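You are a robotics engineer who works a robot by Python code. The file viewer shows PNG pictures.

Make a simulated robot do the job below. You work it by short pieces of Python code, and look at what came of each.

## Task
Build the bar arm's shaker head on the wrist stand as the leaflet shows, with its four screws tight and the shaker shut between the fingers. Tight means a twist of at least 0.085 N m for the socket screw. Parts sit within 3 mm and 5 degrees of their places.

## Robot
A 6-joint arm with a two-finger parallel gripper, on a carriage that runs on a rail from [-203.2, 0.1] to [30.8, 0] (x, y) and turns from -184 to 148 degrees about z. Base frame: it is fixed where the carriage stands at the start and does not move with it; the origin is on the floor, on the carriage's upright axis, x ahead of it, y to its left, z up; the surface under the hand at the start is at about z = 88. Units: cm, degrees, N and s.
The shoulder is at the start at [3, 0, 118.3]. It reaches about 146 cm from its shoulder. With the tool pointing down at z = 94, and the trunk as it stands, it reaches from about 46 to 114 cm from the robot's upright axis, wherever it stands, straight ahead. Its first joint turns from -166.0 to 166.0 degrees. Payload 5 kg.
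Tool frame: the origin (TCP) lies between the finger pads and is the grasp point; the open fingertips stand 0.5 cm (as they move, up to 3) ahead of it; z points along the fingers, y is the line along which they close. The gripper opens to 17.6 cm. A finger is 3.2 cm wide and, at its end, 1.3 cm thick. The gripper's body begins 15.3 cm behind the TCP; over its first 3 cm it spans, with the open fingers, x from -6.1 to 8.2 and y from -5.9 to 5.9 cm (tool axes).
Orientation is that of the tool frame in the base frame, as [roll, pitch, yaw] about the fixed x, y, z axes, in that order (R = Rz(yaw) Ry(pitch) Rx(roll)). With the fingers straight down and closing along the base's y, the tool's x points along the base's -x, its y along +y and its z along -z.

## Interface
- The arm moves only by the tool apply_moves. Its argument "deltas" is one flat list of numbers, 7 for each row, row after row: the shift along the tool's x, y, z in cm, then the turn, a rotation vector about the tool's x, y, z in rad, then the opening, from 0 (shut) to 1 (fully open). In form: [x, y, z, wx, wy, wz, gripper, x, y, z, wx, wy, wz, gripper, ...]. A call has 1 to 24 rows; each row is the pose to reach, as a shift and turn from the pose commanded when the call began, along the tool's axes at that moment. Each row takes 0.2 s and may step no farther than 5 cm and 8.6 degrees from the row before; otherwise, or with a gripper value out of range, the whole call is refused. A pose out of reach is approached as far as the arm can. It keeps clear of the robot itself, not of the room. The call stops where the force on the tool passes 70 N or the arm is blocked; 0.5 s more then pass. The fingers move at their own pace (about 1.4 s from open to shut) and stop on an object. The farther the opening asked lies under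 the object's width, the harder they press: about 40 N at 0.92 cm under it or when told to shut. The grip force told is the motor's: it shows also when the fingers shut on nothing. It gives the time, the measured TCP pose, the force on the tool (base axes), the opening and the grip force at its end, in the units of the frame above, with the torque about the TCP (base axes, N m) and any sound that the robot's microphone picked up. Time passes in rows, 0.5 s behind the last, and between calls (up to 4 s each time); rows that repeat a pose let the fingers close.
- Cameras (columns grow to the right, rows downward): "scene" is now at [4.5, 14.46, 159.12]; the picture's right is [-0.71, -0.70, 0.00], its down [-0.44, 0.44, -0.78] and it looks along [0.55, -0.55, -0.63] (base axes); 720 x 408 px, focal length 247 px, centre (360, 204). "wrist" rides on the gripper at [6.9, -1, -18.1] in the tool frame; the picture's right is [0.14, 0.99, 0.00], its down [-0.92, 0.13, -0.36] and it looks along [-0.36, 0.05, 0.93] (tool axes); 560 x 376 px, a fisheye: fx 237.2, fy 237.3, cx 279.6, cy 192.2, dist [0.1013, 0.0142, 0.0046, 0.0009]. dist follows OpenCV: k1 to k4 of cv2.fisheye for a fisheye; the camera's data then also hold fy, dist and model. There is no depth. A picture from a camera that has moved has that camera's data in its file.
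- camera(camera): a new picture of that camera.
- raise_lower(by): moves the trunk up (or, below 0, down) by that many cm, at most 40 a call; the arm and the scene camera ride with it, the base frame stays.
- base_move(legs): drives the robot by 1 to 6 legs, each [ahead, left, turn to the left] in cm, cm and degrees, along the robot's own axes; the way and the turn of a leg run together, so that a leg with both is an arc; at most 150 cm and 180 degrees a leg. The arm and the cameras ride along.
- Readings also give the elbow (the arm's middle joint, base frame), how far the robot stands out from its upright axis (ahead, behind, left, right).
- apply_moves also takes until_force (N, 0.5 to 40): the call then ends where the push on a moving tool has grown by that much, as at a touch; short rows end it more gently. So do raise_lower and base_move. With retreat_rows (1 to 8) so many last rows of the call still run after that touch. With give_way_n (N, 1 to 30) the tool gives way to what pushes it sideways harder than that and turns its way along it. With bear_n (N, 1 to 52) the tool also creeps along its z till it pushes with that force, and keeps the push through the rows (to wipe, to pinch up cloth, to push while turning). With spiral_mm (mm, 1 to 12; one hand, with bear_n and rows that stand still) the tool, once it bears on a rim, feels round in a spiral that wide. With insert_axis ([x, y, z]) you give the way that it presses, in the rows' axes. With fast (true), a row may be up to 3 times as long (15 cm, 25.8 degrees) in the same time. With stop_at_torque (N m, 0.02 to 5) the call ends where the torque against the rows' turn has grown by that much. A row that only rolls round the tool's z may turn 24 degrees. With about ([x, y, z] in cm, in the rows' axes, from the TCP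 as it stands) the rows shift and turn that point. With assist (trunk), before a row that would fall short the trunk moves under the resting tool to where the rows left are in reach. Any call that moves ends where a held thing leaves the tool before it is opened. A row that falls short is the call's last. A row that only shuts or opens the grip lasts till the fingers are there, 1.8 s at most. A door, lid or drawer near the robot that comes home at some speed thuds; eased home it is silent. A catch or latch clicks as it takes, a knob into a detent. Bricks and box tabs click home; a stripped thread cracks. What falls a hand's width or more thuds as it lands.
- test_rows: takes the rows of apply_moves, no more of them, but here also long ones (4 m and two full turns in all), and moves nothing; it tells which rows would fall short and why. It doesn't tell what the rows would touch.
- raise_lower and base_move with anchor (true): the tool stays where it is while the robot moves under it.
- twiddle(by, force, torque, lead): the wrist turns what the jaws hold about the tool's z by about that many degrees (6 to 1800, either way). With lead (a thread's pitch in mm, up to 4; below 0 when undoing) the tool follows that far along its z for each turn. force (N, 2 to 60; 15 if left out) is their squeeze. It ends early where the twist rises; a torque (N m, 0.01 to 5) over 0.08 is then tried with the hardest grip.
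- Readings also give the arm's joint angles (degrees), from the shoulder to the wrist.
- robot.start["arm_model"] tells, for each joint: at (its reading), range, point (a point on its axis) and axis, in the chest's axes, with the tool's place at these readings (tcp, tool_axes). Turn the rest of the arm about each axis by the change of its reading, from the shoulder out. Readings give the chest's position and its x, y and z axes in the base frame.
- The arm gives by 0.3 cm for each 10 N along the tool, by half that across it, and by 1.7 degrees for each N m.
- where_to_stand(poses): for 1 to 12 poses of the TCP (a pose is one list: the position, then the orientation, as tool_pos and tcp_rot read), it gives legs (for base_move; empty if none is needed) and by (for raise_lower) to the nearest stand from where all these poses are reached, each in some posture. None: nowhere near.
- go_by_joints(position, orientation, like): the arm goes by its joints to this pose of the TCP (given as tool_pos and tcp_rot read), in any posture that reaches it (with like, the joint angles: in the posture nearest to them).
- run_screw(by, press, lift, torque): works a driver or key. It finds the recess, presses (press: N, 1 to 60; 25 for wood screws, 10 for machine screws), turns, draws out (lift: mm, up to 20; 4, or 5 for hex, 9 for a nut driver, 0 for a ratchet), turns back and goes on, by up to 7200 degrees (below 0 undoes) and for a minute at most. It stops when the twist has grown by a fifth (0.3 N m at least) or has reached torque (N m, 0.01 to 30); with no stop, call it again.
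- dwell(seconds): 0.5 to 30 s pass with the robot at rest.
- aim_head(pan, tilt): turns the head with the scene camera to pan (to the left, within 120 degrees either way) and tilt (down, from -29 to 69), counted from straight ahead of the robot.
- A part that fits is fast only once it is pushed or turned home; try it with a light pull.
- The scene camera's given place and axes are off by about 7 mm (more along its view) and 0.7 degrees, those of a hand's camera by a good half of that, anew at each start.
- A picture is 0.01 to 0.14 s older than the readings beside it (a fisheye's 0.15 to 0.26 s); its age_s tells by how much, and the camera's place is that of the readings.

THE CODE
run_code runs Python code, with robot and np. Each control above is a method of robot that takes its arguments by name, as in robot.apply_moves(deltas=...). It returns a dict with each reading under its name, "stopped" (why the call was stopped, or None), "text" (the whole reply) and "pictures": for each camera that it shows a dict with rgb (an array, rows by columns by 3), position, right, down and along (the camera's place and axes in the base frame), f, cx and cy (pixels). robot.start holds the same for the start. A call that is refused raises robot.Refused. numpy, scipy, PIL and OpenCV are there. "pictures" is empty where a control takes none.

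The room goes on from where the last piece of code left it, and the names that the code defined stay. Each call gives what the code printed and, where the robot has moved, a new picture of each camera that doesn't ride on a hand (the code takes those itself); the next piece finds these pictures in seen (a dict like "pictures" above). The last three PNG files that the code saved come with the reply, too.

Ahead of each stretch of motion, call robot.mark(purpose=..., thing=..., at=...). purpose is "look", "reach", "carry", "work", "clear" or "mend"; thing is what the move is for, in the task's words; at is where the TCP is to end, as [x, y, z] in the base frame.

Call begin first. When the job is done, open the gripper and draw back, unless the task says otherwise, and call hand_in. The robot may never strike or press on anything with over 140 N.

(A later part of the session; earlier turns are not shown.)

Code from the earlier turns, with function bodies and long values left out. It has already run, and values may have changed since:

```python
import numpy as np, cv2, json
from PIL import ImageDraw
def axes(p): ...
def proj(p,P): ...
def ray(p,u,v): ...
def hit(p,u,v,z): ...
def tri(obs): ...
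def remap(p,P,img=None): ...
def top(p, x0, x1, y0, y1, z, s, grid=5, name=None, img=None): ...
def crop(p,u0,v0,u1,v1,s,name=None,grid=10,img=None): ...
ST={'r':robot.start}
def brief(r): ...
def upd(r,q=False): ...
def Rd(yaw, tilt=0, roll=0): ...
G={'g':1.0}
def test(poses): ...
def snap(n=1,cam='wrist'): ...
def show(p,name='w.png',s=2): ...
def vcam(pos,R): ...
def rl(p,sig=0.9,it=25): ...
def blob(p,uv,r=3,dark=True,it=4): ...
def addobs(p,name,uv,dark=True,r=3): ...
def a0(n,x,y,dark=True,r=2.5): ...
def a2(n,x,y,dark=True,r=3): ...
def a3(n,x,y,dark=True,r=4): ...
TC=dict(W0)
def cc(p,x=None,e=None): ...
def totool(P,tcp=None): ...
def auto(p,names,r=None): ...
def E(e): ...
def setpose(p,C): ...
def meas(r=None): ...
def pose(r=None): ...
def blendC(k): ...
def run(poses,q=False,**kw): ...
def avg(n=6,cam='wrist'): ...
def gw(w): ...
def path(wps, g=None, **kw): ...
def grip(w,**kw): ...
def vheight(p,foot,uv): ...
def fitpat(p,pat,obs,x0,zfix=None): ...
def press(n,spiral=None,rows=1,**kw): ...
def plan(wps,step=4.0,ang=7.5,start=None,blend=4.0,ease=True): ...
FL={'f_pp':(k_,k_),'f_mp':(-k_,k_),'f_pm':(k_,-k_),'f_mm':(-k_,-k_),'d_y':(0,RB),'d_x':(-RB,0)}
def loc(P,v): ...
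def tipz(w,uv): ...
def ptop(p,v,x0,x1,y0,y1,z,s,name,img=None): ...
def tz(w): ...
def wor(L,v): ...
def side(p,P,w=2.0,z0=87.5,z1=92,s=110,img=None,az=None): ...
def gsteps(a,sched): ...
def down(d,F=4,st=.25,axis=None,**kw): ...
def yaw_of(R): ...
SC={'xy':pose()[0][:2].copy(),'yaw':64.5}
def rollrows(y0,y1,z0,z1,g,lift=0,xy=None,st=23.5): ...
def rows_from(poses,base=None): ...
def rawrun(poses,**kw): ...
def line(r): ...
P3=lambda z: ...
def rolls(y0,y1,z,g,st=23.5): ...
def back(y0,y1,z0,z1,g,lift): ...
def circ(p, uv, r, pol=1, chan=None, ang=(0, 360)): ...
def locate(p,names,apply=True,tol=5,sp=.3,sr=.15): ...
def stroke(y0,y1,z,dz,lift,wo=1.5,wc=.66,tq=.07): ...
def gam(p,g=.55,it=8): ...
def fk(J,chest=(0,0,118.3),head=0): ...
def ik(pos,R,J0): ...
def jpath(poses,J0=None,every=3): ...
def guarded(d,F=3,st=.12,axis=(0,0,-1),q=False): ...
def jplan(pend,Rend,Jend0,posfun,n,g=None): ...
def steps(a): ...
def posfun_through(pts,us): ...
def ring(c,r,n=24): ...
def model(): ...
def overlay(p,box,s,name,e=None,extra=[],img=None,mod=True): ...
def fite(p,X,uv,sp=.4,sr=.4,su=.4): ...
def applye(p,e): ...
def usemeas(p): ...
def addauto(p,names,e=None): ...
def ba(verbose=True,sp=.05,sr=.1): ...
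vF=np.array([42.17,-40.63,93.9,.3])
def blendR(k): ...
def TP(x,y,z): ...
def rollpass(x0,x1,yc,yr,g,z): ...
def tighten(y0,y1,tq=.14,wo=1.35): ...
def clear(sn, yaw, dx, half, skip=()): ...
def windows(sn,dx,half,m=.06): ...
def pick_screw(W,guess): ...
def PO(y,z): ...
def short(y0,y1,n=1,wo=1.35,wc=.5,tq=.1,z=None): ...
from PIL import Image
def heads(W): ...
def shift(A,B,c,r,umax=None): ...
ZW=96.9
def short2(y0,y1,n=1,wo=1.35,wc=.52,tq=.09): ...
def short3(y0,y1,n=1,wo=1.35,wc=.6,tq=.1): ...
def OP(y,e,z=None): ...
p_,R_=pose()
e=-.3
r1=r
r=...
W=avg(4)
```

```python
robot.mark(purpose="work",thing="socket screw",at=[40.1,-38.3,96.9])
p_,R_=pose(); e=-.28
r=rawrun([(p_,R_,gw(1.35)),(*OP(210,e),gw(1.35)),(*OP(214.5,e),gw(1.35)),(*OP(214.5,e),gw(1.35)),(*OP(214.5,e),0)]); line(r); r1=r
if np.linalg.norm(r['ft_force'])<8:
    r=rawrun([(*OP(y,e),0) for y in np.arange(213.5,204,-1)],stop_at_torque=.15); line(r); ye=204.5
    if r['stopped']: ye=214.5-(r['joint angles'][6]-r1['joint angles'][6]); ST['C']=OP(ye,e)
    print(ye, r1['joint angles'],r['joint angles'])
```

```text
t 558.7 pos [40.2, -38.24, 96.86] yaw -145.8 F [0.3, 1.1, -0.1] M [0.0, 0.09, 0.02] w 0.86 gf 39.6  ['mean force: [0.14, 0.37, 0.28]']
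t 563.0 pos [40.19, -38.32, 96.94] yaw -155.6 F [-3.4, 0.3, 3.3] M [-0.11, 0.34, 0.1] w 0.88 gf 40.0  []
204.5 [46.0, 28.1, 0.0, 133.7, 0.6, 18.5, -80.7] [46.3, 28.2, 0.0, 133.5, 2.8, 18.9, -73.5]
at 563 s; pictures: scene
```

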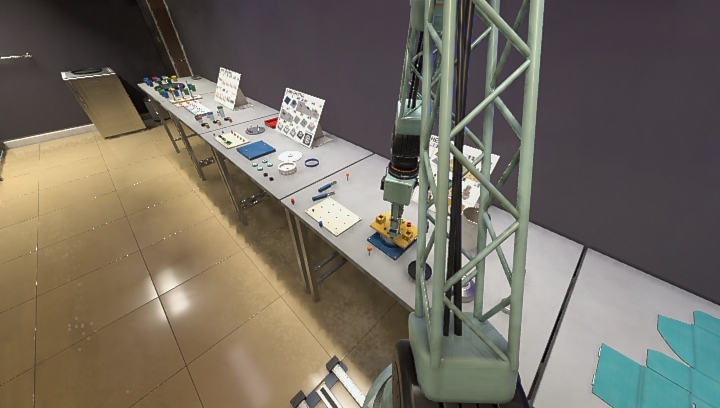

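```python
for i in range(3):
    r=robot.dwell(seconds=.5); print(r['time'],r['ft_force'],r['moment'],r['width'],r['gripper_force'],r['tcp_rot'])
W=avg(4); crop(W,225,125,325,225,8,'c.png',img=gam(W))
```

```text
563.5 [-5.1, -0.2, 2.5] [-0.57, 0.9, 0.06] 0.88 39.9 [179.6, -0.8, -155.7]
564.0 [-5.6, 0.4, 2.8] [-0.23, 0.4, 0.09] 0.88 39.2 [179.9, -1.6, -155.7]
564.5 [0.3, 6.4, 3.1] [0.6, -0.47, 0.13] 0.88 39.4 [179.7, -0.7, -155.6]
at 564 s; pictures: scene, c.png
```

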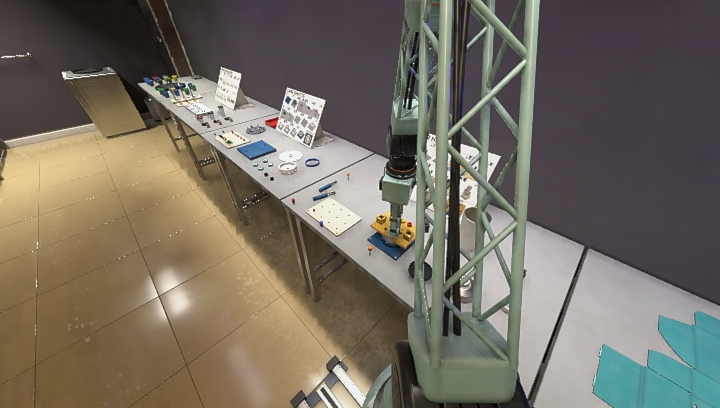

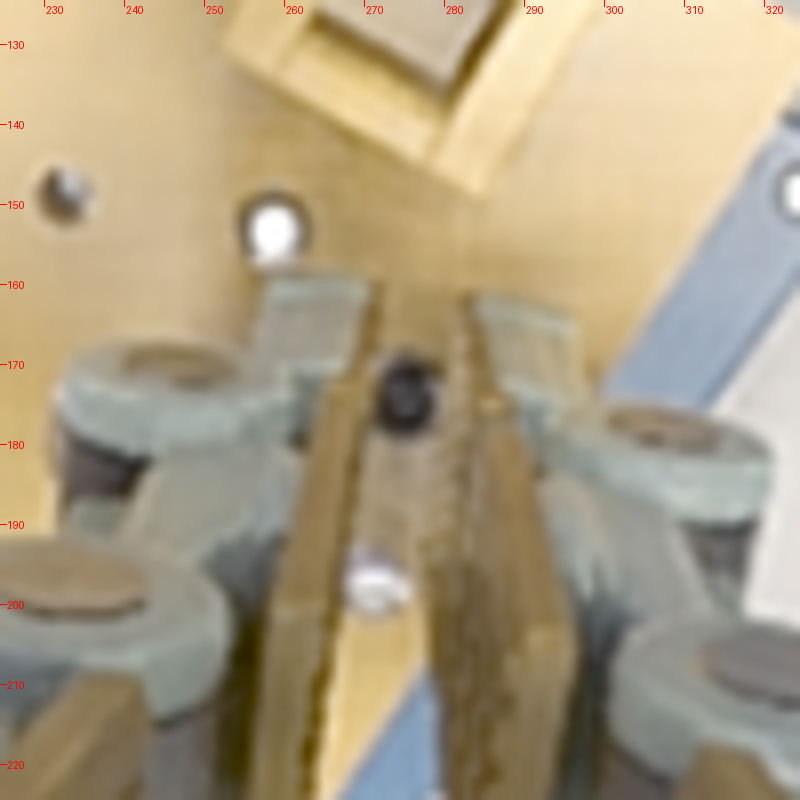

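```python
robot.mark(purpose="work",thing="socket screw",at=[40.1,-38.3,96.9])
r=rawrun([(*OP(y,e),0) for y in (202.8,201.2,200.2)]); line(r); print(r['tcp_rot'])
W=avg(2); crop(W,225,125,325,225,8,'c.png',img=gam(W))
p_,R_=pose()
r=rawrun([(p_,R_,gw(1.35))]); line(r)
```

```text
t 565.5 pos [40.3, -38.38, 96.89] yaw -159.9 F [3.1, 5.1, 1.5] M [0.64, -1.15, 0.18] w 0.88 gf 39.2  []
[179.4, 1.0, -159.9]
t 566.9 pos [40.35, -38.33, 96.88] yaw -159.7 F [-1.0, 0.3, -0.5] M [-0.02, 0.0, 0.0] w 1.35 gf 0.1  ['mean force: [-1.41, -1.77, 0.28]']
at 567 s; pictures: scene, c.png
```

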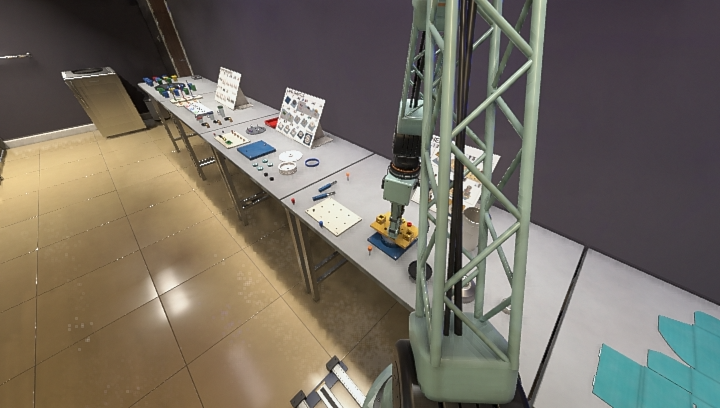

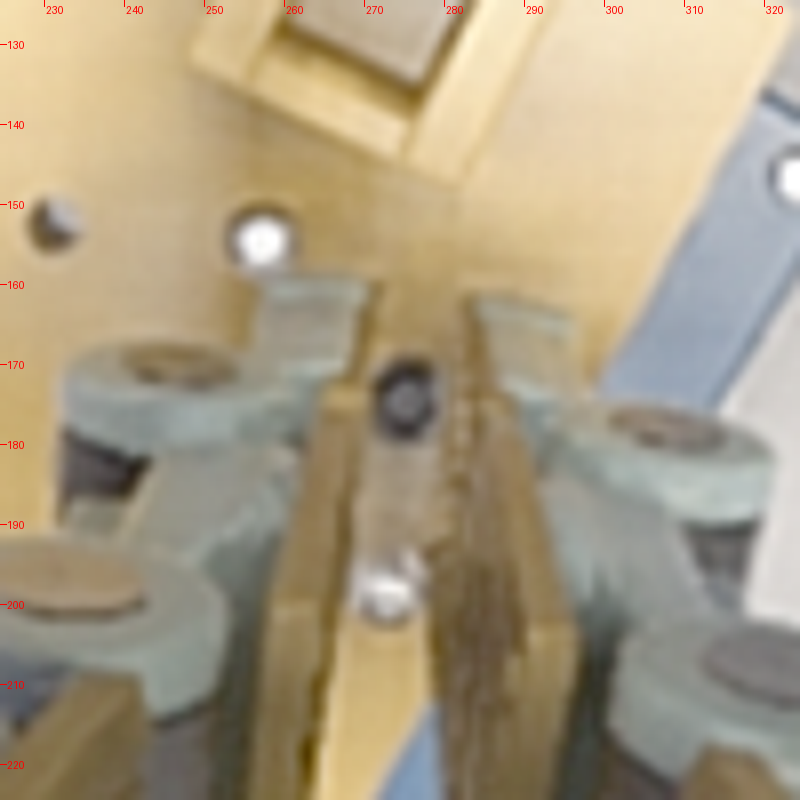

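```python
robot.mark(purpose="reach",thing="socket screw",at=[76.66,-29.12,92.08])
p_,R_=pose()
a=path([(p_+[0,0,1.6],R_),(p_+[1.5,.5,4.2],Rd(206)),((60,-33,100.5),Rd(245)),((76.3,-29.1,96.5),Rd(270)),((76.66,-29.12,94.6),Rd(270))],blend=3)
a=gsteps(a,[(3,1.8)])
jpath(a)
r=run(a)
W50=avg(4); Image.fromarray(W50['rgb']).resize((1120,752),Image.BICUBIC).save('w.png')
print(proj(cc(W50),np.array([76.66,-29.12,89.6])))
crop(W50,235,130,315,210,9,'c.png',img=gam(W50))
```

```text
rows 14 min [  22.   25.    0.  100.    0.   21. -112.] max [ 46.  43.   0. 133.   0.  38. -67.] step [3. 2. 0. 4. 0. 4. 5.] end [  22.   43.    0.  100.    0.   37. -112.]
t 570.6 pos [76.88, -29.52, 94.51] rot [179.8, 0.5, -90.2] F [-0.5, -1.0, 0.8] M [0.04, 0.01, 0.04] w 1.78 gf 0.0 J [21.8, 43.2, 0.0, 99.6, 0.3, 37.5, -111.7] stop: None
  > joints allow a turn about the tool's z of: [280.0, -60.0]
   M-C [ 0.22 -0.4  -0.09] [ 0.5  0.2 -0.2]
[275.20858862 170.24977751]
at 571 s; pictures: scene, w.png, c.png
```

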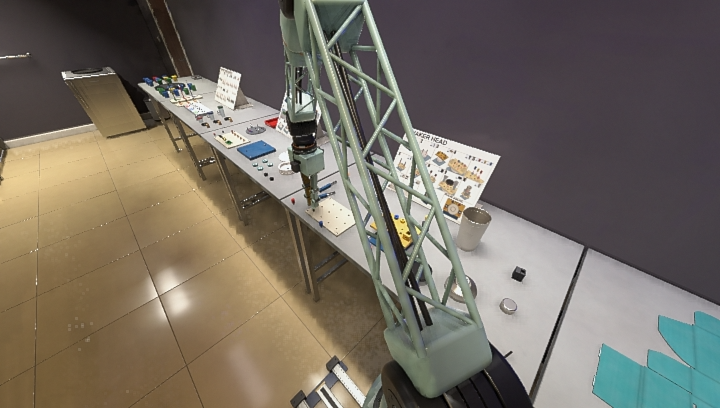

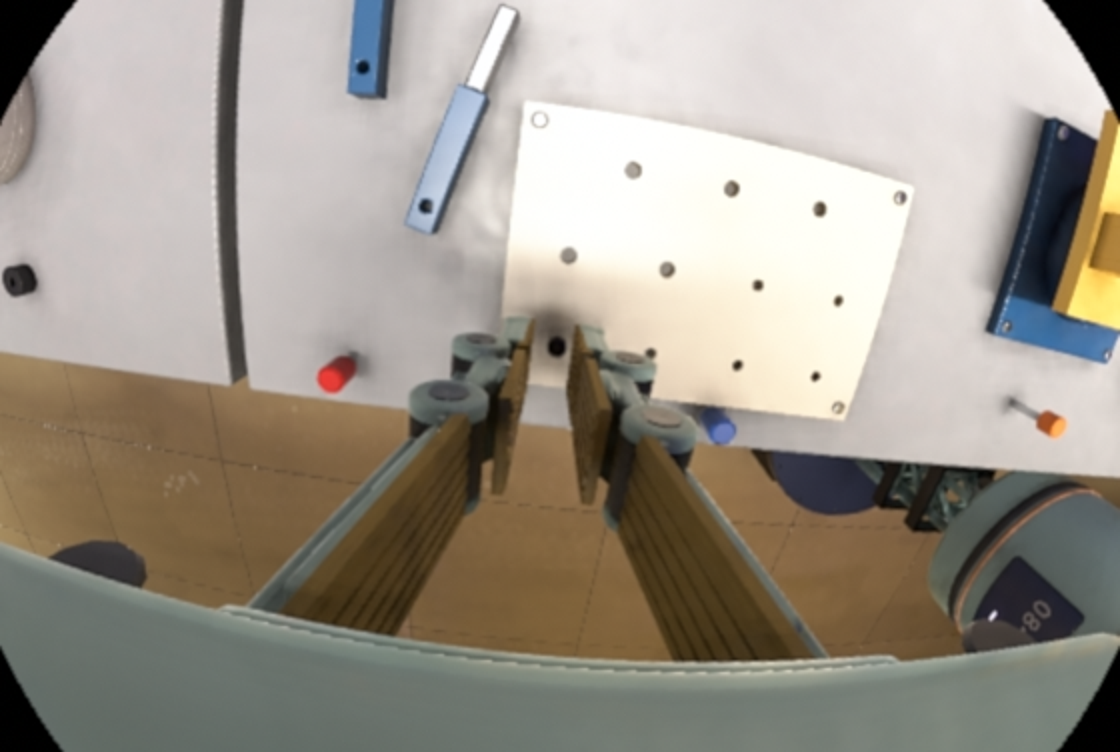

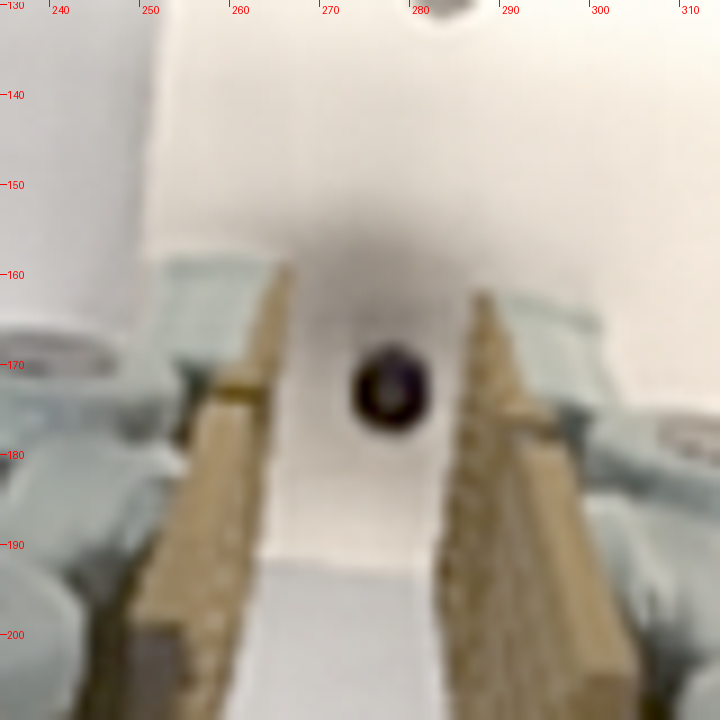

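```python
locate(W50,['h1','h2','h3','h4','h5','c_pp','c_pm'],sp=.5,sr=.3)
tp,R_=pick_screw(W50,(278,172.5))
p_,R_=pose()
robot.mark(purpose="carry",thing="socket screw",at=[39.98,-42.85,97.6])
r=run(path([(p_+[0,0,2.6],R_)],step=2))
W=avg(3); crop(W,245,145,305,205,12,'c.png',img=gam(W))
for dx in (0,-.4,.4,-.8,.8,-1.1,1.1):
    print(dx,'closed',windows('f_mm',dx,.47),'open',windows('f_mm',dx,.66))
```

```text
locate ['h1', 'h2', 'h3', 'h4', 'h5', 'c_pp', 'c_pm'] [ 0.37 -0.19 -0.04  0.3   0.38 -0.32] res [-0.1 -0.1  0.1 -0.1  0.  -0.  -0.1 -0.  -0.   0.1  0.4 -0.1 -0.   0.9]
[277.8832291  172.63248489] [ 76.70513986 -29.08444907  89.6       ] [ 77.03051688 -29.31240203  94.56314919] [ 76.88 -29.52  94.51]
in tool [274.21423627 177.78226933] [ 0.01334279 -0.07913879  2.5       ] [ 76.57 -29.1   92.  ]
t 572.9 pos [76.57, -29.12, 91.98] rot [-179.9, -0.1, -89.9] F [-0.2, 0.4, 0.1] M [0.0, -0.01, -0.01] w 0.96 gf 39.5 J [21.6, 44.4, 0.0, 101.0, -0.1, 34.4, -111.7] stop: None
  > mean force: [0.08, -0.1, 0.01]
  > joints allow a turn about the tool's z of: [280.0, -60.0]
   M-C [-0.21 -0.02 -0.1 ] [-0.1 -0.1  0.1]
t 574.1 pos [76.64, -29.14, 94.67] rot [-179.9, -0.1, -89.9] F [-0.6, -0.6, 0.2] M [0.01, -0.03, 0.02] w 0.96 gf 39.9 J [21.6, 42.7, 0.0, 100.5, -0.1, 36.7, -111.8] stop: None
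  > joints allow a turn about the tool's z of: [280.0, -60.0]
   M-C [-0.14 -0.04 -0.01] [-0.1 -0.1  0.1]
0 closed [(4, 41), (84, 141), (184, 221), (264, 299)] open [(84, 117), (264, 297)]
-0.4 closed [(4, 41), (184, 201), (248, 284)] open [(248, 284)]
0.4 closed [(4, 21), (68, 104), (132, 157), (184, 221)] open [(68, 104), (138, 157)]
-0.8 closed [(4, 41)] open []
0.8 closed [(132, 157), (184, 221)] open [(138, 155)]
-1.1 closed [(-12, 41)] open []
1.1 closed [(132, 145), (168, 221)] open []
at 574 s; pictures: scene, c.png
```

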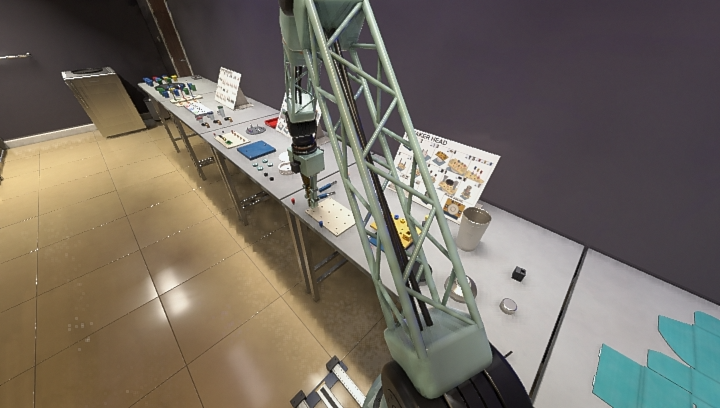

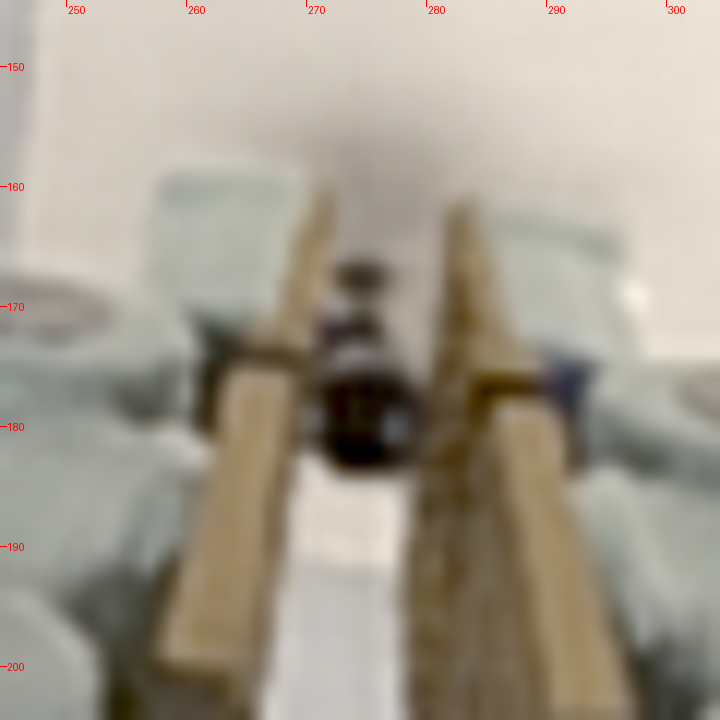

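```python
robot.mark(purpose="carry",thing="socket screw",at=[39.98,-42.85,97.2])
H=wor([*FL['f_mm'],0],vF); Rh=Rd(295); hv=np.r_[H[:2],99.6]+Rh@[-.7,0,0]
p_,R_=pose()
a=path([((73,-31,99.5),Rd(273)),((50,-39,101.5),Rd(290)),(hv+[1.5,.3,1.3],Rh),(hv,Rh)],blend=4)
jpath(a); r=run(a)
W51=avg(6); Image.fromarray(W51['rgb']).resize((1120,752),Image.BICUBIC).save('w.png')
print(proj(cc(W51),H))
crop(W51,245,135,305,205,12,'c.png',img=gam(W51))
```

```text
rows 14 min [  22.   26.    0.  101.    0.   23. -164.] max [  49.   41.    0.  130.    0.   38. -113.] step [3. 3. 0. 4. 0. 2. 5.] end [  49.   27.    0.  130.    0.   23. -164.]
t 577.4 pos [39.36, -42.41, 99.5] rot [-179.9, 0.1, -64.9] F [-0.4, -0.2, 0.5] M [-0.02, -0.05, 0.0] w 0.96 gf 39.5 J [49.4, 26.8, 0.0, 130.2, 0.3, 23.1, -164.8] stop: None
  > joints allow a turn about the tool's z of: [330.0, 0.0]
   M-C [-0.32 -0.2  -0.1 ] [ 0.13 -0.05  0.1 ]
[276.15479796 161.84019665]
at 577 s; pictures: scene, w.png, c.png
```

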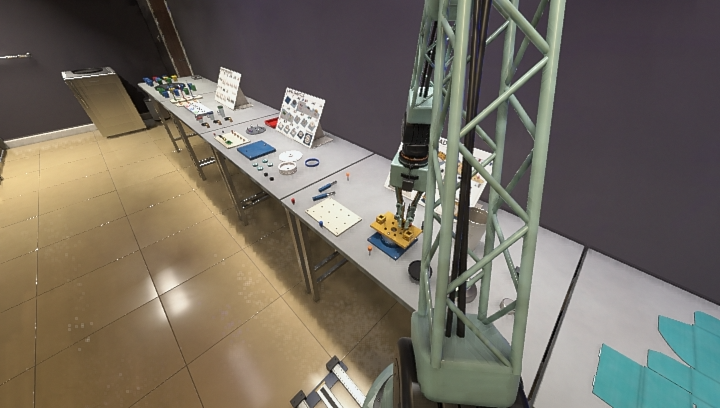

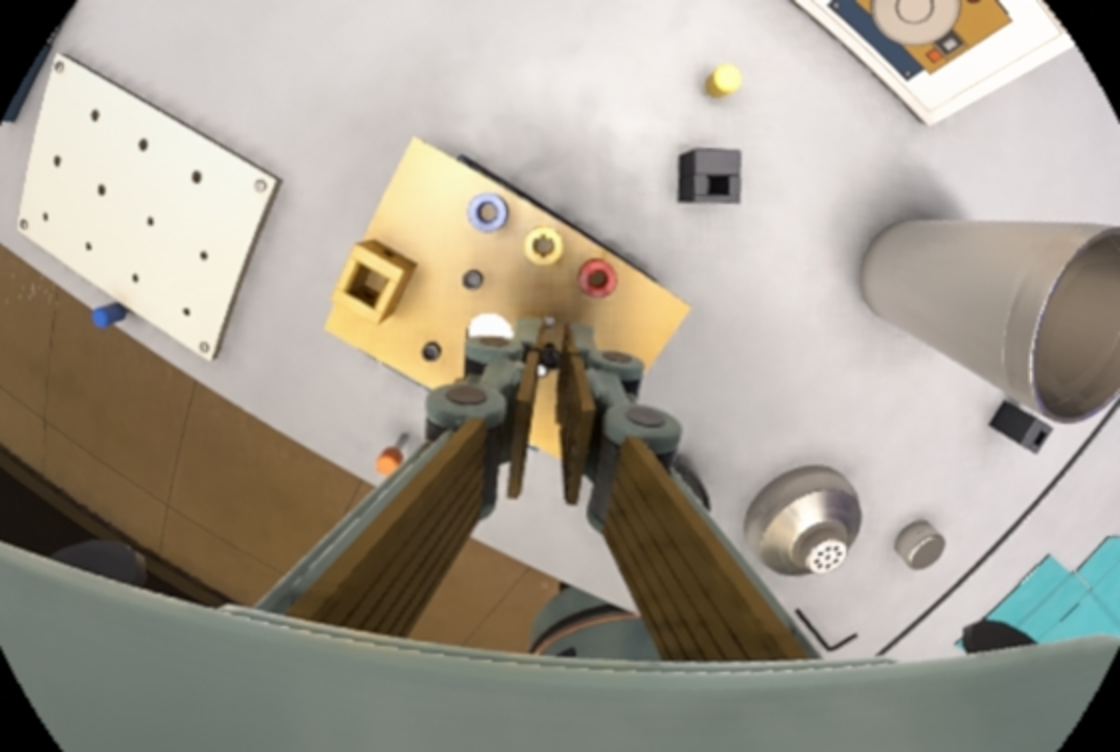

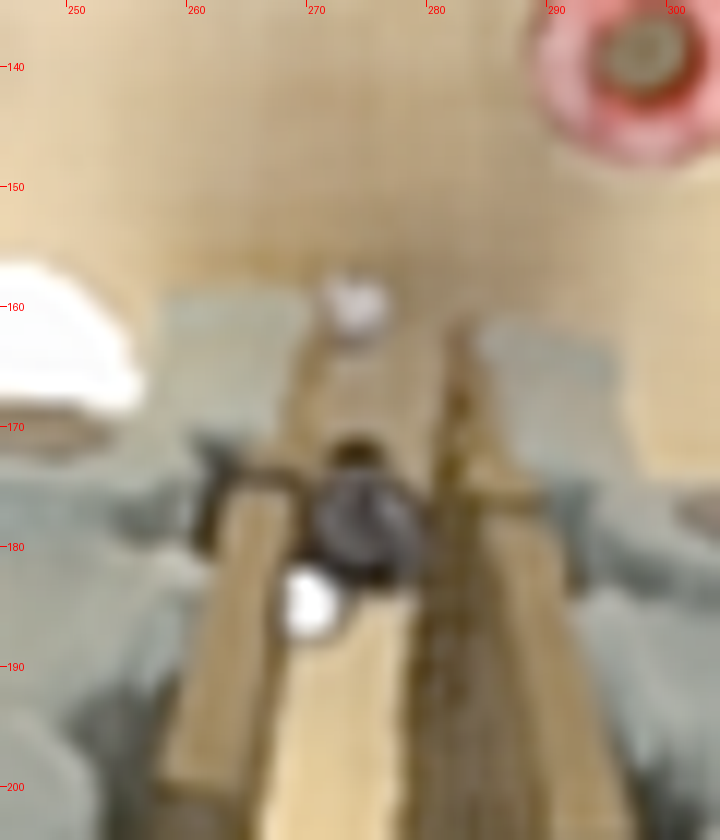

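```python
q=cc(W51)
print(circ(W51,(274,160.3),3.0,-1,2))
for n,uv,h,r in [('f_pm',(236.5,139.5),.53,4.6),('f_pp',(215.5,175.5),.53,4.6)]:
    b=circ(W51,uv,r,1); X=wor([*FL[n],.27],vF); print(n,b,np.round(hit(q,*b[0],X[2])-X,2))
for n,L,uv in [('blue',(3,-5.52,1.05),(243.5,106)),('yel',(0,-5.52,1.05),(272,122.5)),('red',(-3,-5.52,1.05),(298.5,139))]:
    b=circ(W51,uv,4.6,0); X=wor(L,vF); print(n,b,np.round(hit(q,*b[0],X[2])-X,2))
Hh=hit(q,274.0,160.4,93.9); print(Hh,Hh-H)
print('head',hit(cc(TC),274.7,178.8,2.25),'tip',hit(cc(TC),274.3,173.6,3.7))
```

```text
(array([274.27134671, 159.88043692]), np.float64(1.9553994288120153))
f_pm (array([236.04496101, 139.32748314]), np.float64(5.100203997514734)) [0.23 0.11 0.  ]
f_pp (array([215.47295605, 175.28846829]), np.float64(4.733145421822308)) [0.26 0.12 0.  ]
blue (array([243.40052768, 105.69193789]), np.float64(5.554001239704977)) [0.39 0.15 0.  ]
yel (array([271.38500817, 122.48541359]), np.float64(5.427981126660595)) [0.36 0.1  0.  ]
red (array([298.42027185, 139.10302476]), np.float64(5.099581521282554)) [0.35 0.05 0.  ]
[ 40.24914992 -42.85604234  93.9       ] [ 0.27374139 -0.00834798  0.        ]
head [ 0.00549705 -0.03122721  2.25      ] tip [ 0.03911284 -0.08821355  3.7       ]
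at 577 s; pictures: none, as the robot has not moved
```

```python
Hc=np.array([40.26,-42.81,0]); t=Hc-Rh@[.03,-.07,0]; SC['xy']=t[:2]
r=run(path([(P3(99.0),Rh),(P3(98.1),Rh)],step=1.5,blend=.6))
r=guarded(1.3,F=2.5)
W=avg(3); crop(W,235,135,315,215,9,'c.png',img=gam(W))
```

```text
t 578.4 pos [39.95, -42.83, 97.98] rot [-179.7, -0.3, -64.9] F [0.3, -0.7, 0.1] M [-0.01, 0.04, -0.01] w 0.96 gf 39.8 J [49.4, 28.3, 0.0, 130.0, 0.5, 21.3, -164.9] stop: None
  > joints allow a turn about the tool's z of: [330.0, -10.0]
   M-C [-0.23 -0.02 -0.12] [-0.14 -0.4   0.1 ]
t 580.7 pos [39.94, -42.92, 97.02] yaw -64.9 F [0.4, -0.5, -0.8] M [0.02, 0.0, -0.02] w 0.96 gf 40.1 stopped in row 9: the force on the tool changed by as much as was asked; the commanded pose now lies on the row's line, as far along as the tool got []
   C [ 40.18 -42.81  97.14]
at 581 s; pictures: scene, c.png
```

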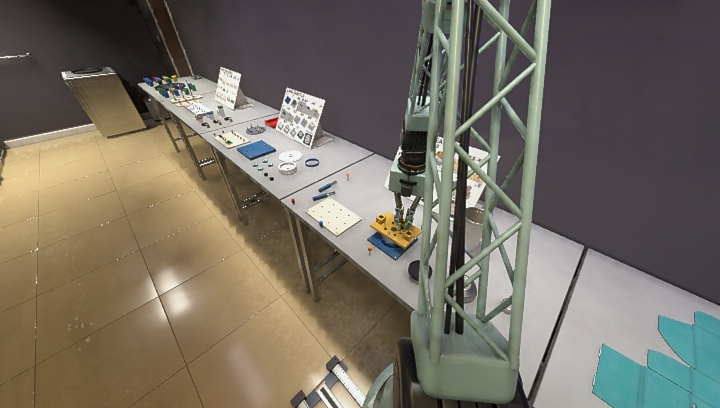

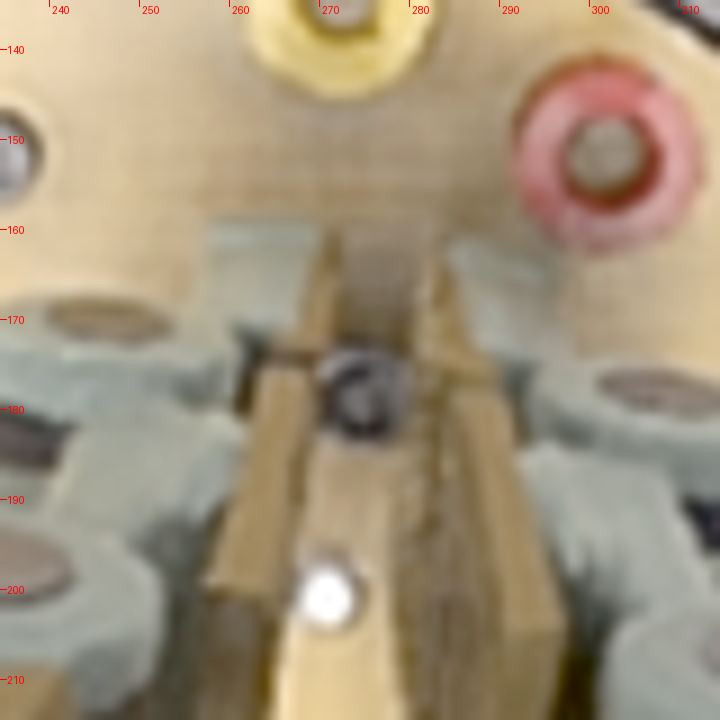

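```python
def clear3(sn,yaw,dx,half,dy=0,ht=.14,slope=.32):
    s=np.array(FL[sn]); R=Rd(yaw)[:2,:2]
    def dist(P,r,h):
        if h<ht: return 9
        q=(np.atleast_2d(P)-s)@R; q[:,0]+=dx; q[:,1]+=dy
        ex=np.abs(q[:,0])-1.6; ay=np.abs(q[:,1]); ey=np.maximum(ay-(half+1.33+slope*(h-ht)),half-ay)
        return (np.where((ex>0)|(ey>0),np.hypot(np.maximum(ex,0),np.maximum(ey,0)),np.maximum(ex,ey))-r).min()
    O={'d_x':(FL['d_x'],.4,.45),'red':((-3,-5.52),.92,1.05),'yel':((0,-5.52),.92,1.05),'f_pm':(FL['f_pm'],.49,.53)}
    t=np.linspace(-1,1,41); O['block']=(np.concatenate([np.c_[-6.2+1.35*t,np.full(41,b*1.5)] for b in(-1,1)]+[np.c_[np.full(41,-4.85),1.5*t]]),0,2.4)
    return min((dist(np.array(P),r,h),n) for n,(P,r,h) in O.items())
ys=np.arange(0,360,2); dxs=np.arange(0,1.31,.1); cols={'d_x':(255,0,0),'red':(255,0,255),'yel':(255,255,0),'f_pm':(0,0,0),'block':(0,0,255)}
ims=[]
for half in (.47,.64):
    im=np.zeros((len(dxs),len(ys),3),np.uint8)
    for i,dx in enumerate(dxs):
        for j,y in enumerate(ys):
            c,n=clear3('f_mm',y,dx,half); k=np.clip(-c/.3+.25,0,1) if c<0 else 0
            im[i,j]=(np.array(cols[n])*k+255*(1-k)) if c<0 else (200,255,200) if c<.08 else (100,220,100)
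    im=Image.fromarray(im).resize((len(ys)*7,len(dxs)*20),Image.NEAREST); d=ImageDraw.Draw(im)
    for y in range(0,360,20): d.line([y*3.5,0,y*3.5,280],fill=(90,90,90)); d.text((y*3.5+2,0),str(y),fill=(0,0,0))
    for i,dx in enumerate(dxs): d.text((2,i*20+8),'%.1f'%dx,fill=(0,0,0))
    ims.append(np.array(im))
Image.fromarray(np.vstack([ims[0],np.zeros((10,ims[0].shape[1],3),np.uint8),ims[1]])).save('c.png')
```

```text
at 581 s; pictures: c.png
```

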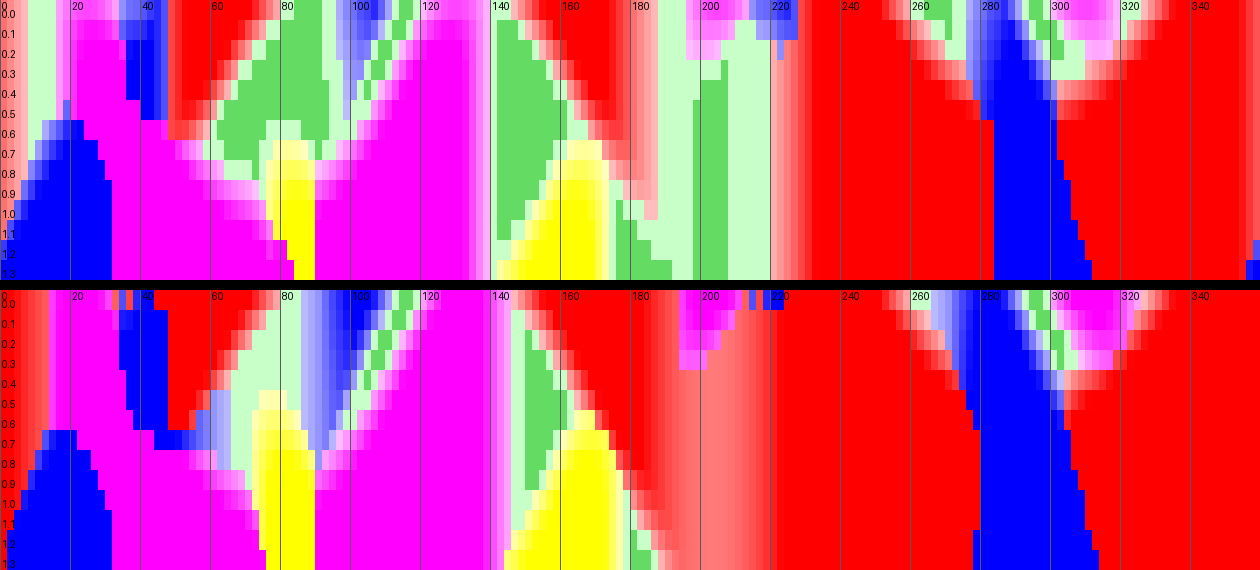

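```python
robot.mark(purpose="work",thing="socket screw",at=[39.98,-42.85,97.45])
p_,R_=pose(); zL=97.53
r=rawrun([(p_,R_,gw(1.35)),(P3(97.4),Rh,gw(1.35)),(P3(zL),Rh,gw(1.35)),(P3(zL),Rh,gw(1.35))]); line(r)
W=avg(3); b=blob(W,(275,176),6.5); print(b,hit(cc(TC),*b,2.85))
crop(W,235,135,315,215,9,'c.png',img=gam(W))
```

```text
t 582.4 pos [39.89, -43.01, 97.45] yaw -64.9 F [0.8, 1.1, 0.1] M [0.03, 0.0, 0.02] w 1.35 gf 0.0  []
[273.1792994  176.93993943] [-0.03266514 -0.17344912  2.85      ]
at 582 s; pictures: scene, c.png
```

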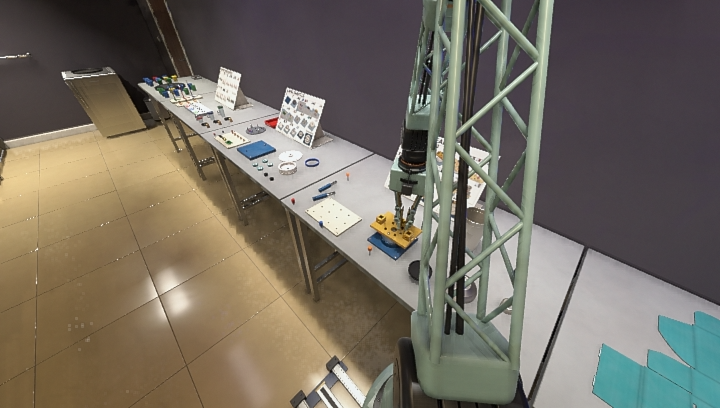

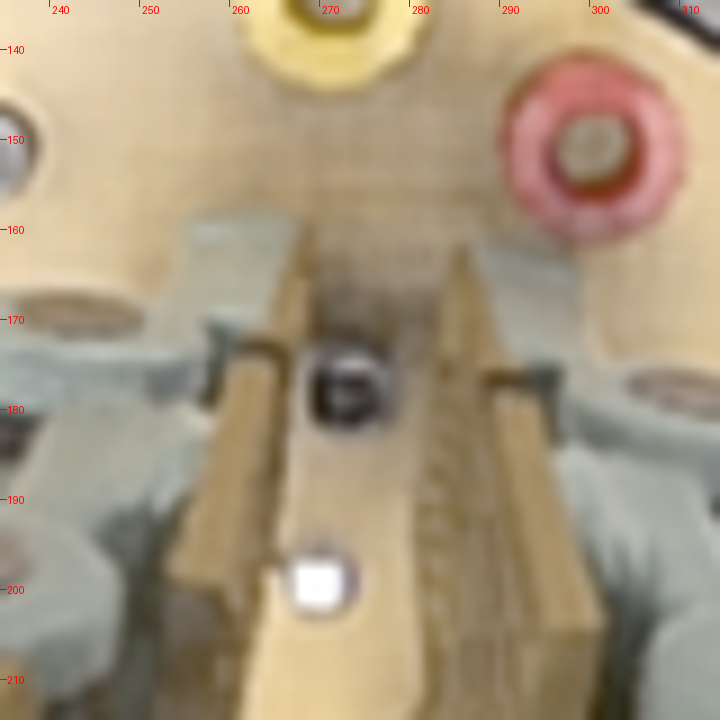

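```python
SC['xy']=SC['xy']+(Rh@[0,-.09,0])[:2]
r=rawrun([(P3(zL),Rh,gw(1.35)),(P3(zL),Rh,gw(.55))]); line(r); m0=meas()[0]
r=rawrun(rolls(295,-28,zL,gw(.55)),bear_n=4); line(r); print(r['text'].split('\n')[-3:])
SC['yaw']=-28; SC['tot']=323
W=avg(3); crop(W,235,135,315,215,9,'c.png',img=gam(W))
```

```text
t 583.1 pos [39.96, -42.95, 97.29] yaw -64.9 F [0.6, 0.3, -0.3] M [-0.03, 0.04, 0.0] w 0.85 gf 14.2  []
t 589.0 pos [39.98, -42.79, 97.49] yaw -28.4 F [-0.5, 0.1, 1.9] M [0.05, 0.01, 0.08] w 0.85 gf 13.6  []
['chest position: [-0.02, -0.01, 118.39]', 'chest axes: [[1.0, 0.0, 0.0001], [0.0, 1.0, 0.0], [-0.0001, 0.0, 1.0]]', 'head pan, tilt: [-45.2, 38.7]']
at 589 s; pictures: scene, c.png
```

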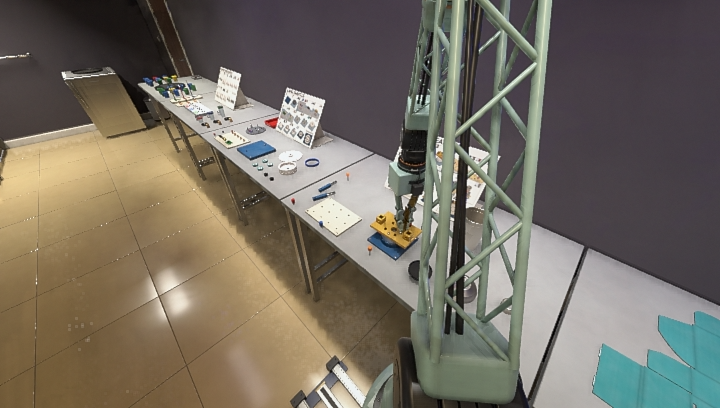

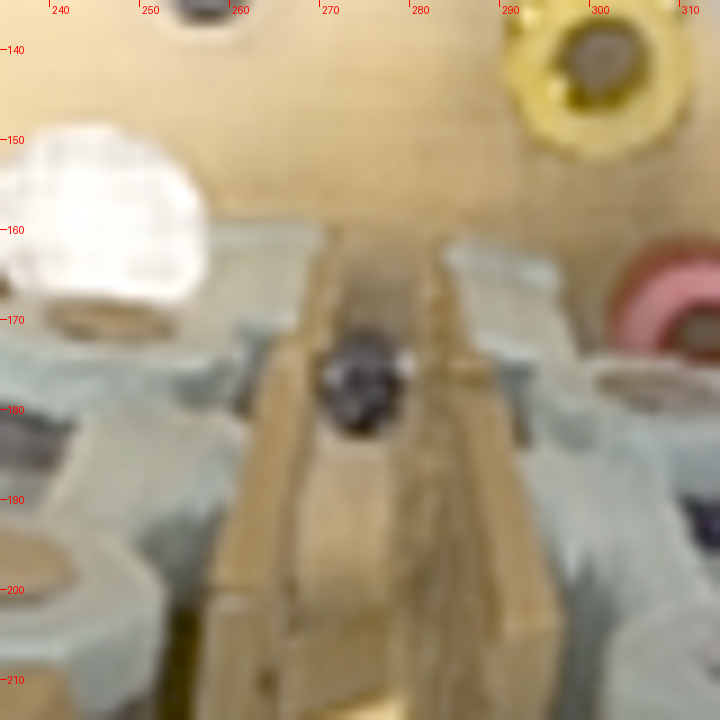

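```python
R2=Rd(-28); gc=gw(.55)
r=rawrun([(P3(zL+.2),R2,gc),(P3(zL+.35),R2,gc),(P3(zL+.35),R2,gc),(P3(zL+.35),R2,gc)]); line(r)
Wb=avg(3); print(shift(W,Wb,(274.7,177.2),5),shift(W,Wb,(301,141),9),shift(W,Wb,(257,133),6))
```

```text
t 589.9 pos [39.98, -42.78, 97.5] yaw -28.1 F [-0.3, -0.8, -5.1] M [0.0, 0.0, 0.01] w 0.85 gf 13.2  ['mean force: [0.16, -0.39, -4.8]']
[0.1  0.01] [0.02 0.01] [-0.22  0.03]
at 590 s; pictures: scene
```

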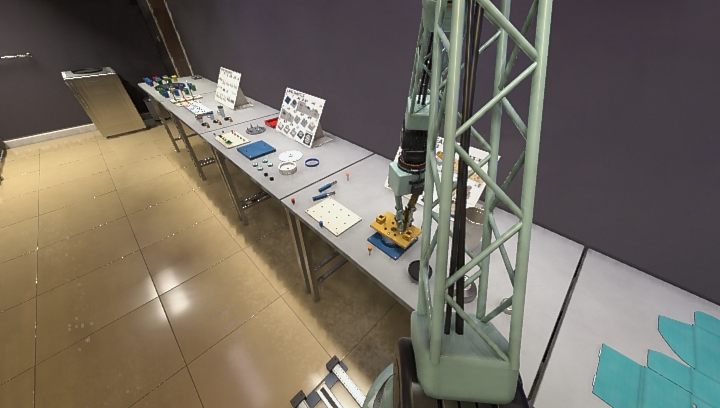

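```python
p_,R_=pose(); go=gw(1.35)
a=[(p_,R_,go)]+back(-28,295,zL,zL+.2,go,1.3)+[(P3(zL),Rh,go),(P3(zL),Rh,go)]
r=rawrun(a); line(r)
W=avg(3); b=blob(W,(275,176),6.5); print(b,hit(cc(TC),*b,2.85))
crop(W,235,135,315,215,9,'c.png',img=gam(W))
q=cc(W)
for n,L,uv in [('dowel',(-3.12,0,.5),(270,199.5)),('yel',(0,-5.52,1.05),(272,134)),('red',(-3,-5.52,1.05),(301,151))]:
    b=circ(W,uv,4.6 if n!='dowel' else 3,0); X=wor(L,vF); print(n,b,np.round(hit(q,*b[0],X[2])-X,2))
```

```text
t 595.4 pos [40.05, -42.82, 97.12] yaw -65.1 F [0.5, 0.2, -0.7] M [0.07, -0.03, 0.0] w 1.32 gf 0.0  []
[275.78489131 172.7268345 ] [0.40143761 0.01134359 2.85      ]
dowel (array([270.51610671, 200.37959998]), np.float64(2.6407371087154625)) [0.26 0.21 0.  ]
yel (array([272.45145729, 133.52281939]), np.float64(5.532560500634071)) [0.41 0.11 0.  ]
red (array([302.34768308, 151.63003266]), np.float64(5.790279716024725)) [0.35 0.05 0.  ]
at 595 s; pictures: scene, c.png
```

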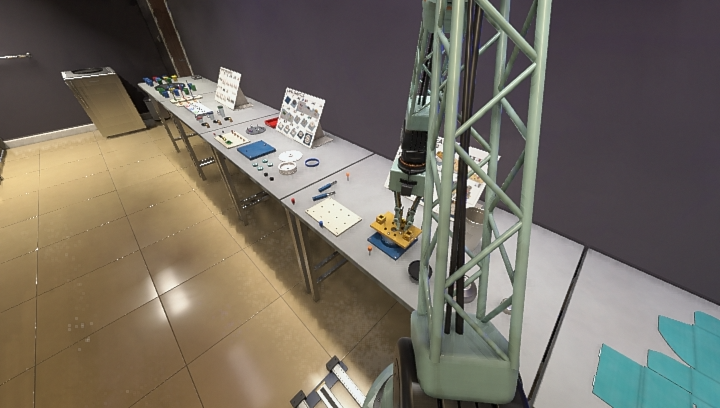

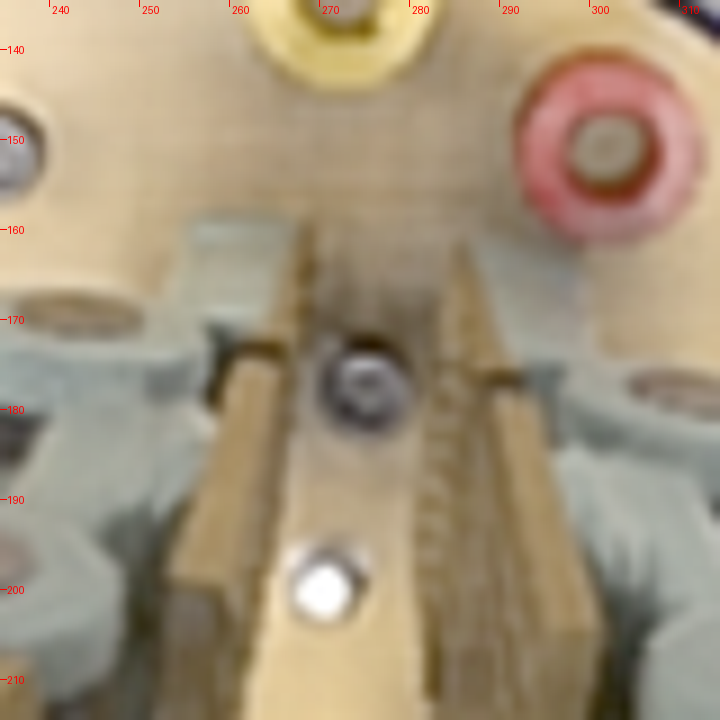

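```python
ST['C']=(P3(zL-.27),Rh); zL=97.55; gc=gw(.55)
r=rawrun([(P3(zL+.1),Rh,go),(P3(zL),Rh,go),(P3(zL),Rh,gc)]); line(r); r1=r
r=rawrun(rolls(295,-28,zL,gc),stop_at_torque=.2); line(r); ye=-28
if r['stopped']: ye=295-(r['joint angles'][6]-r1['joint angles'][6]); ST['C']=(P3(zL),Rd(ye))
SC['yaw']=ye; SC['tot']+=295-ye; print(SC)
W=avg(3); crop(W,235,135,315,215,9,'c.png',img=gam(W))
```

```text
t 596.6 pos [39.95, -42.79, 97.43] yaw -65.2 F [-0.5, -1.0, 0.3] M [0.02, 0.0, 0.02] w 0.96 gf 25.9  []
t 601.1 pos [39.93, -42.86, 97.33] yaw -28.1 F [0.3, 0.6, -1.4] M [0.04, -0.07, -0.01] w 0.86 gf 21.6  []
{'xy': array([ 40.26544761, -42.7743584 ]), 'yaw': -28, 'z': np.float64(96.96), 'tot': 646}
at 601 s; pictures: scene, c.png
```

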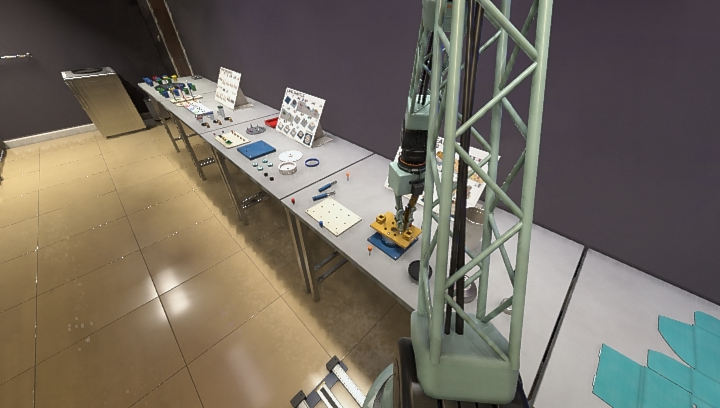

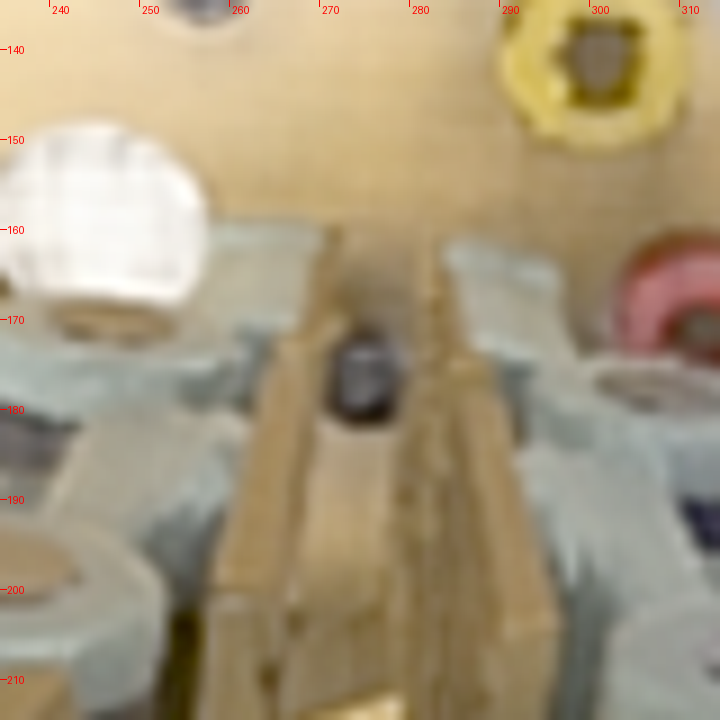

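```python
def longstroke(z):
    p_,R_=pose()
    a=[(p_,R_,go)]+back(SC['yaw'],295,p_[2],z+.2,go,1.3)+[(P3(z),Rh,go),(P3(z),Rh,go),(P3(z),Rh,gc)]
    r1=rawrun(a); line(r1)
    if r1['width']<.75: SC['yaw']=295; return r1
    r=rawrun(rolls(295,-28,z,gc),stop_at_torque=.2); line(r); ye=-28
    if r['stopped']: ye=295-(r['joint angles'][6]-r1['joint angles'][6]); ST['C']=(P3(z),Rd(ye))
    SC['yaw']=ye; SC['tot']+=295-ye; print(SC); return r
gc=gw(.6); r=longstroke(97.52)
W=avg(3); crop(W,235,135,315,215,9,'c.png',img=gam(W))
```

```text
t 606.5 pos [39.97, -42.83, 97.5] yaw -65.0 F [-1.2, -0.2, 3.6] M [0.01, 0.0, 0.02] w 0.57 gf 0.0  ['mean force: [-0.37, 0.01, 0.71]']
at 606 s; pictures: scene, c.png
```

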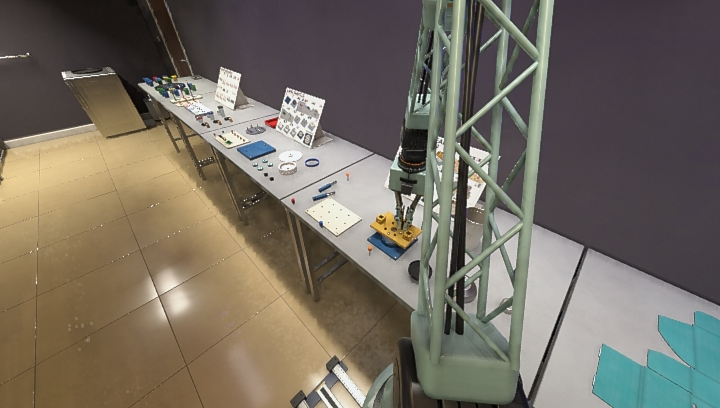

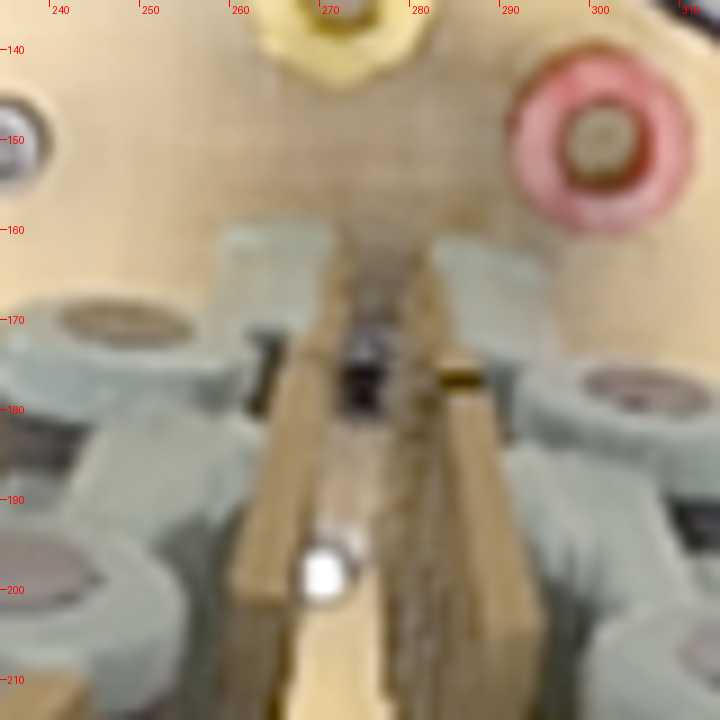

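```python
ZW=97.08; e=.5; go=gw(1.28); gc=gw(.6)
p_,R_=pose()
a=[(p_,R_,gw(1.35)),(*OP(288,.25,97.45),gw(1.35)),(*OP(281,e,97.25),gw(1.35)),(*OP(280,e),gw(1.35)),(*OP(280,e),gw(1.35))]
r=rawrun(a); line(r)
W=avg(3); crop(W,235,135,315,215,9,'c.png',img=gam(W)); print(proj(cc(TC),np.array([-.5,-.03,2.3])))
r=rawrun([(*OP(280,e),gc)]); line(r); r1=r
if np.linalg.norm(r['ft_force'])<7:
    r=rawrun([(*OP(y,e),gc) for y in np.linspace(280,241,6)[1:]],stop_at_torque=.1); line(r); ye=241
    if r['stopped']: ye=280-(r['joint angles'][6]-r1['joint angles'][6]); ST['C']=OP(ye,e)
    SC['yaw']=ye; SC['tot']+=280-ye; print(SC)
W=avg(3); crop(W,235,135,315,215,9,'c2.png',img=gam(W))
```

```text
t 608.5 pos [40.08, -43.31, 97.13] yaw -80.0 F [-0.1, 0.1, 0.0] M [0.0, 0.03, -0.01] w 1.41 gf 0.0  []
[273.93949279 183.84905122]
t 609.0 pos [40.03, -43.3, 97.13] yaw -80.0 F [-2.0, 0.1, 0.4] M [-0.03, 0.04, 0.0] w 0.95 gf 11.3  ['mean force: [-0.47, -0.02, 0.09]']
t 610.4 pos [39.73, -43.29, 96.93] yaw -119.3 F [-0.6, 1.0, -0.2] M [0.03, 0.01, -0.01] w 0.95 gf 11.0  []
{'xy': array([ 40.26544761, -42.7743584 ]), 'yaw': 241, 'z': np.float64(96.96), 'tot': 685}
at 610 s; pictures: scene, c.png, c2.png
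```

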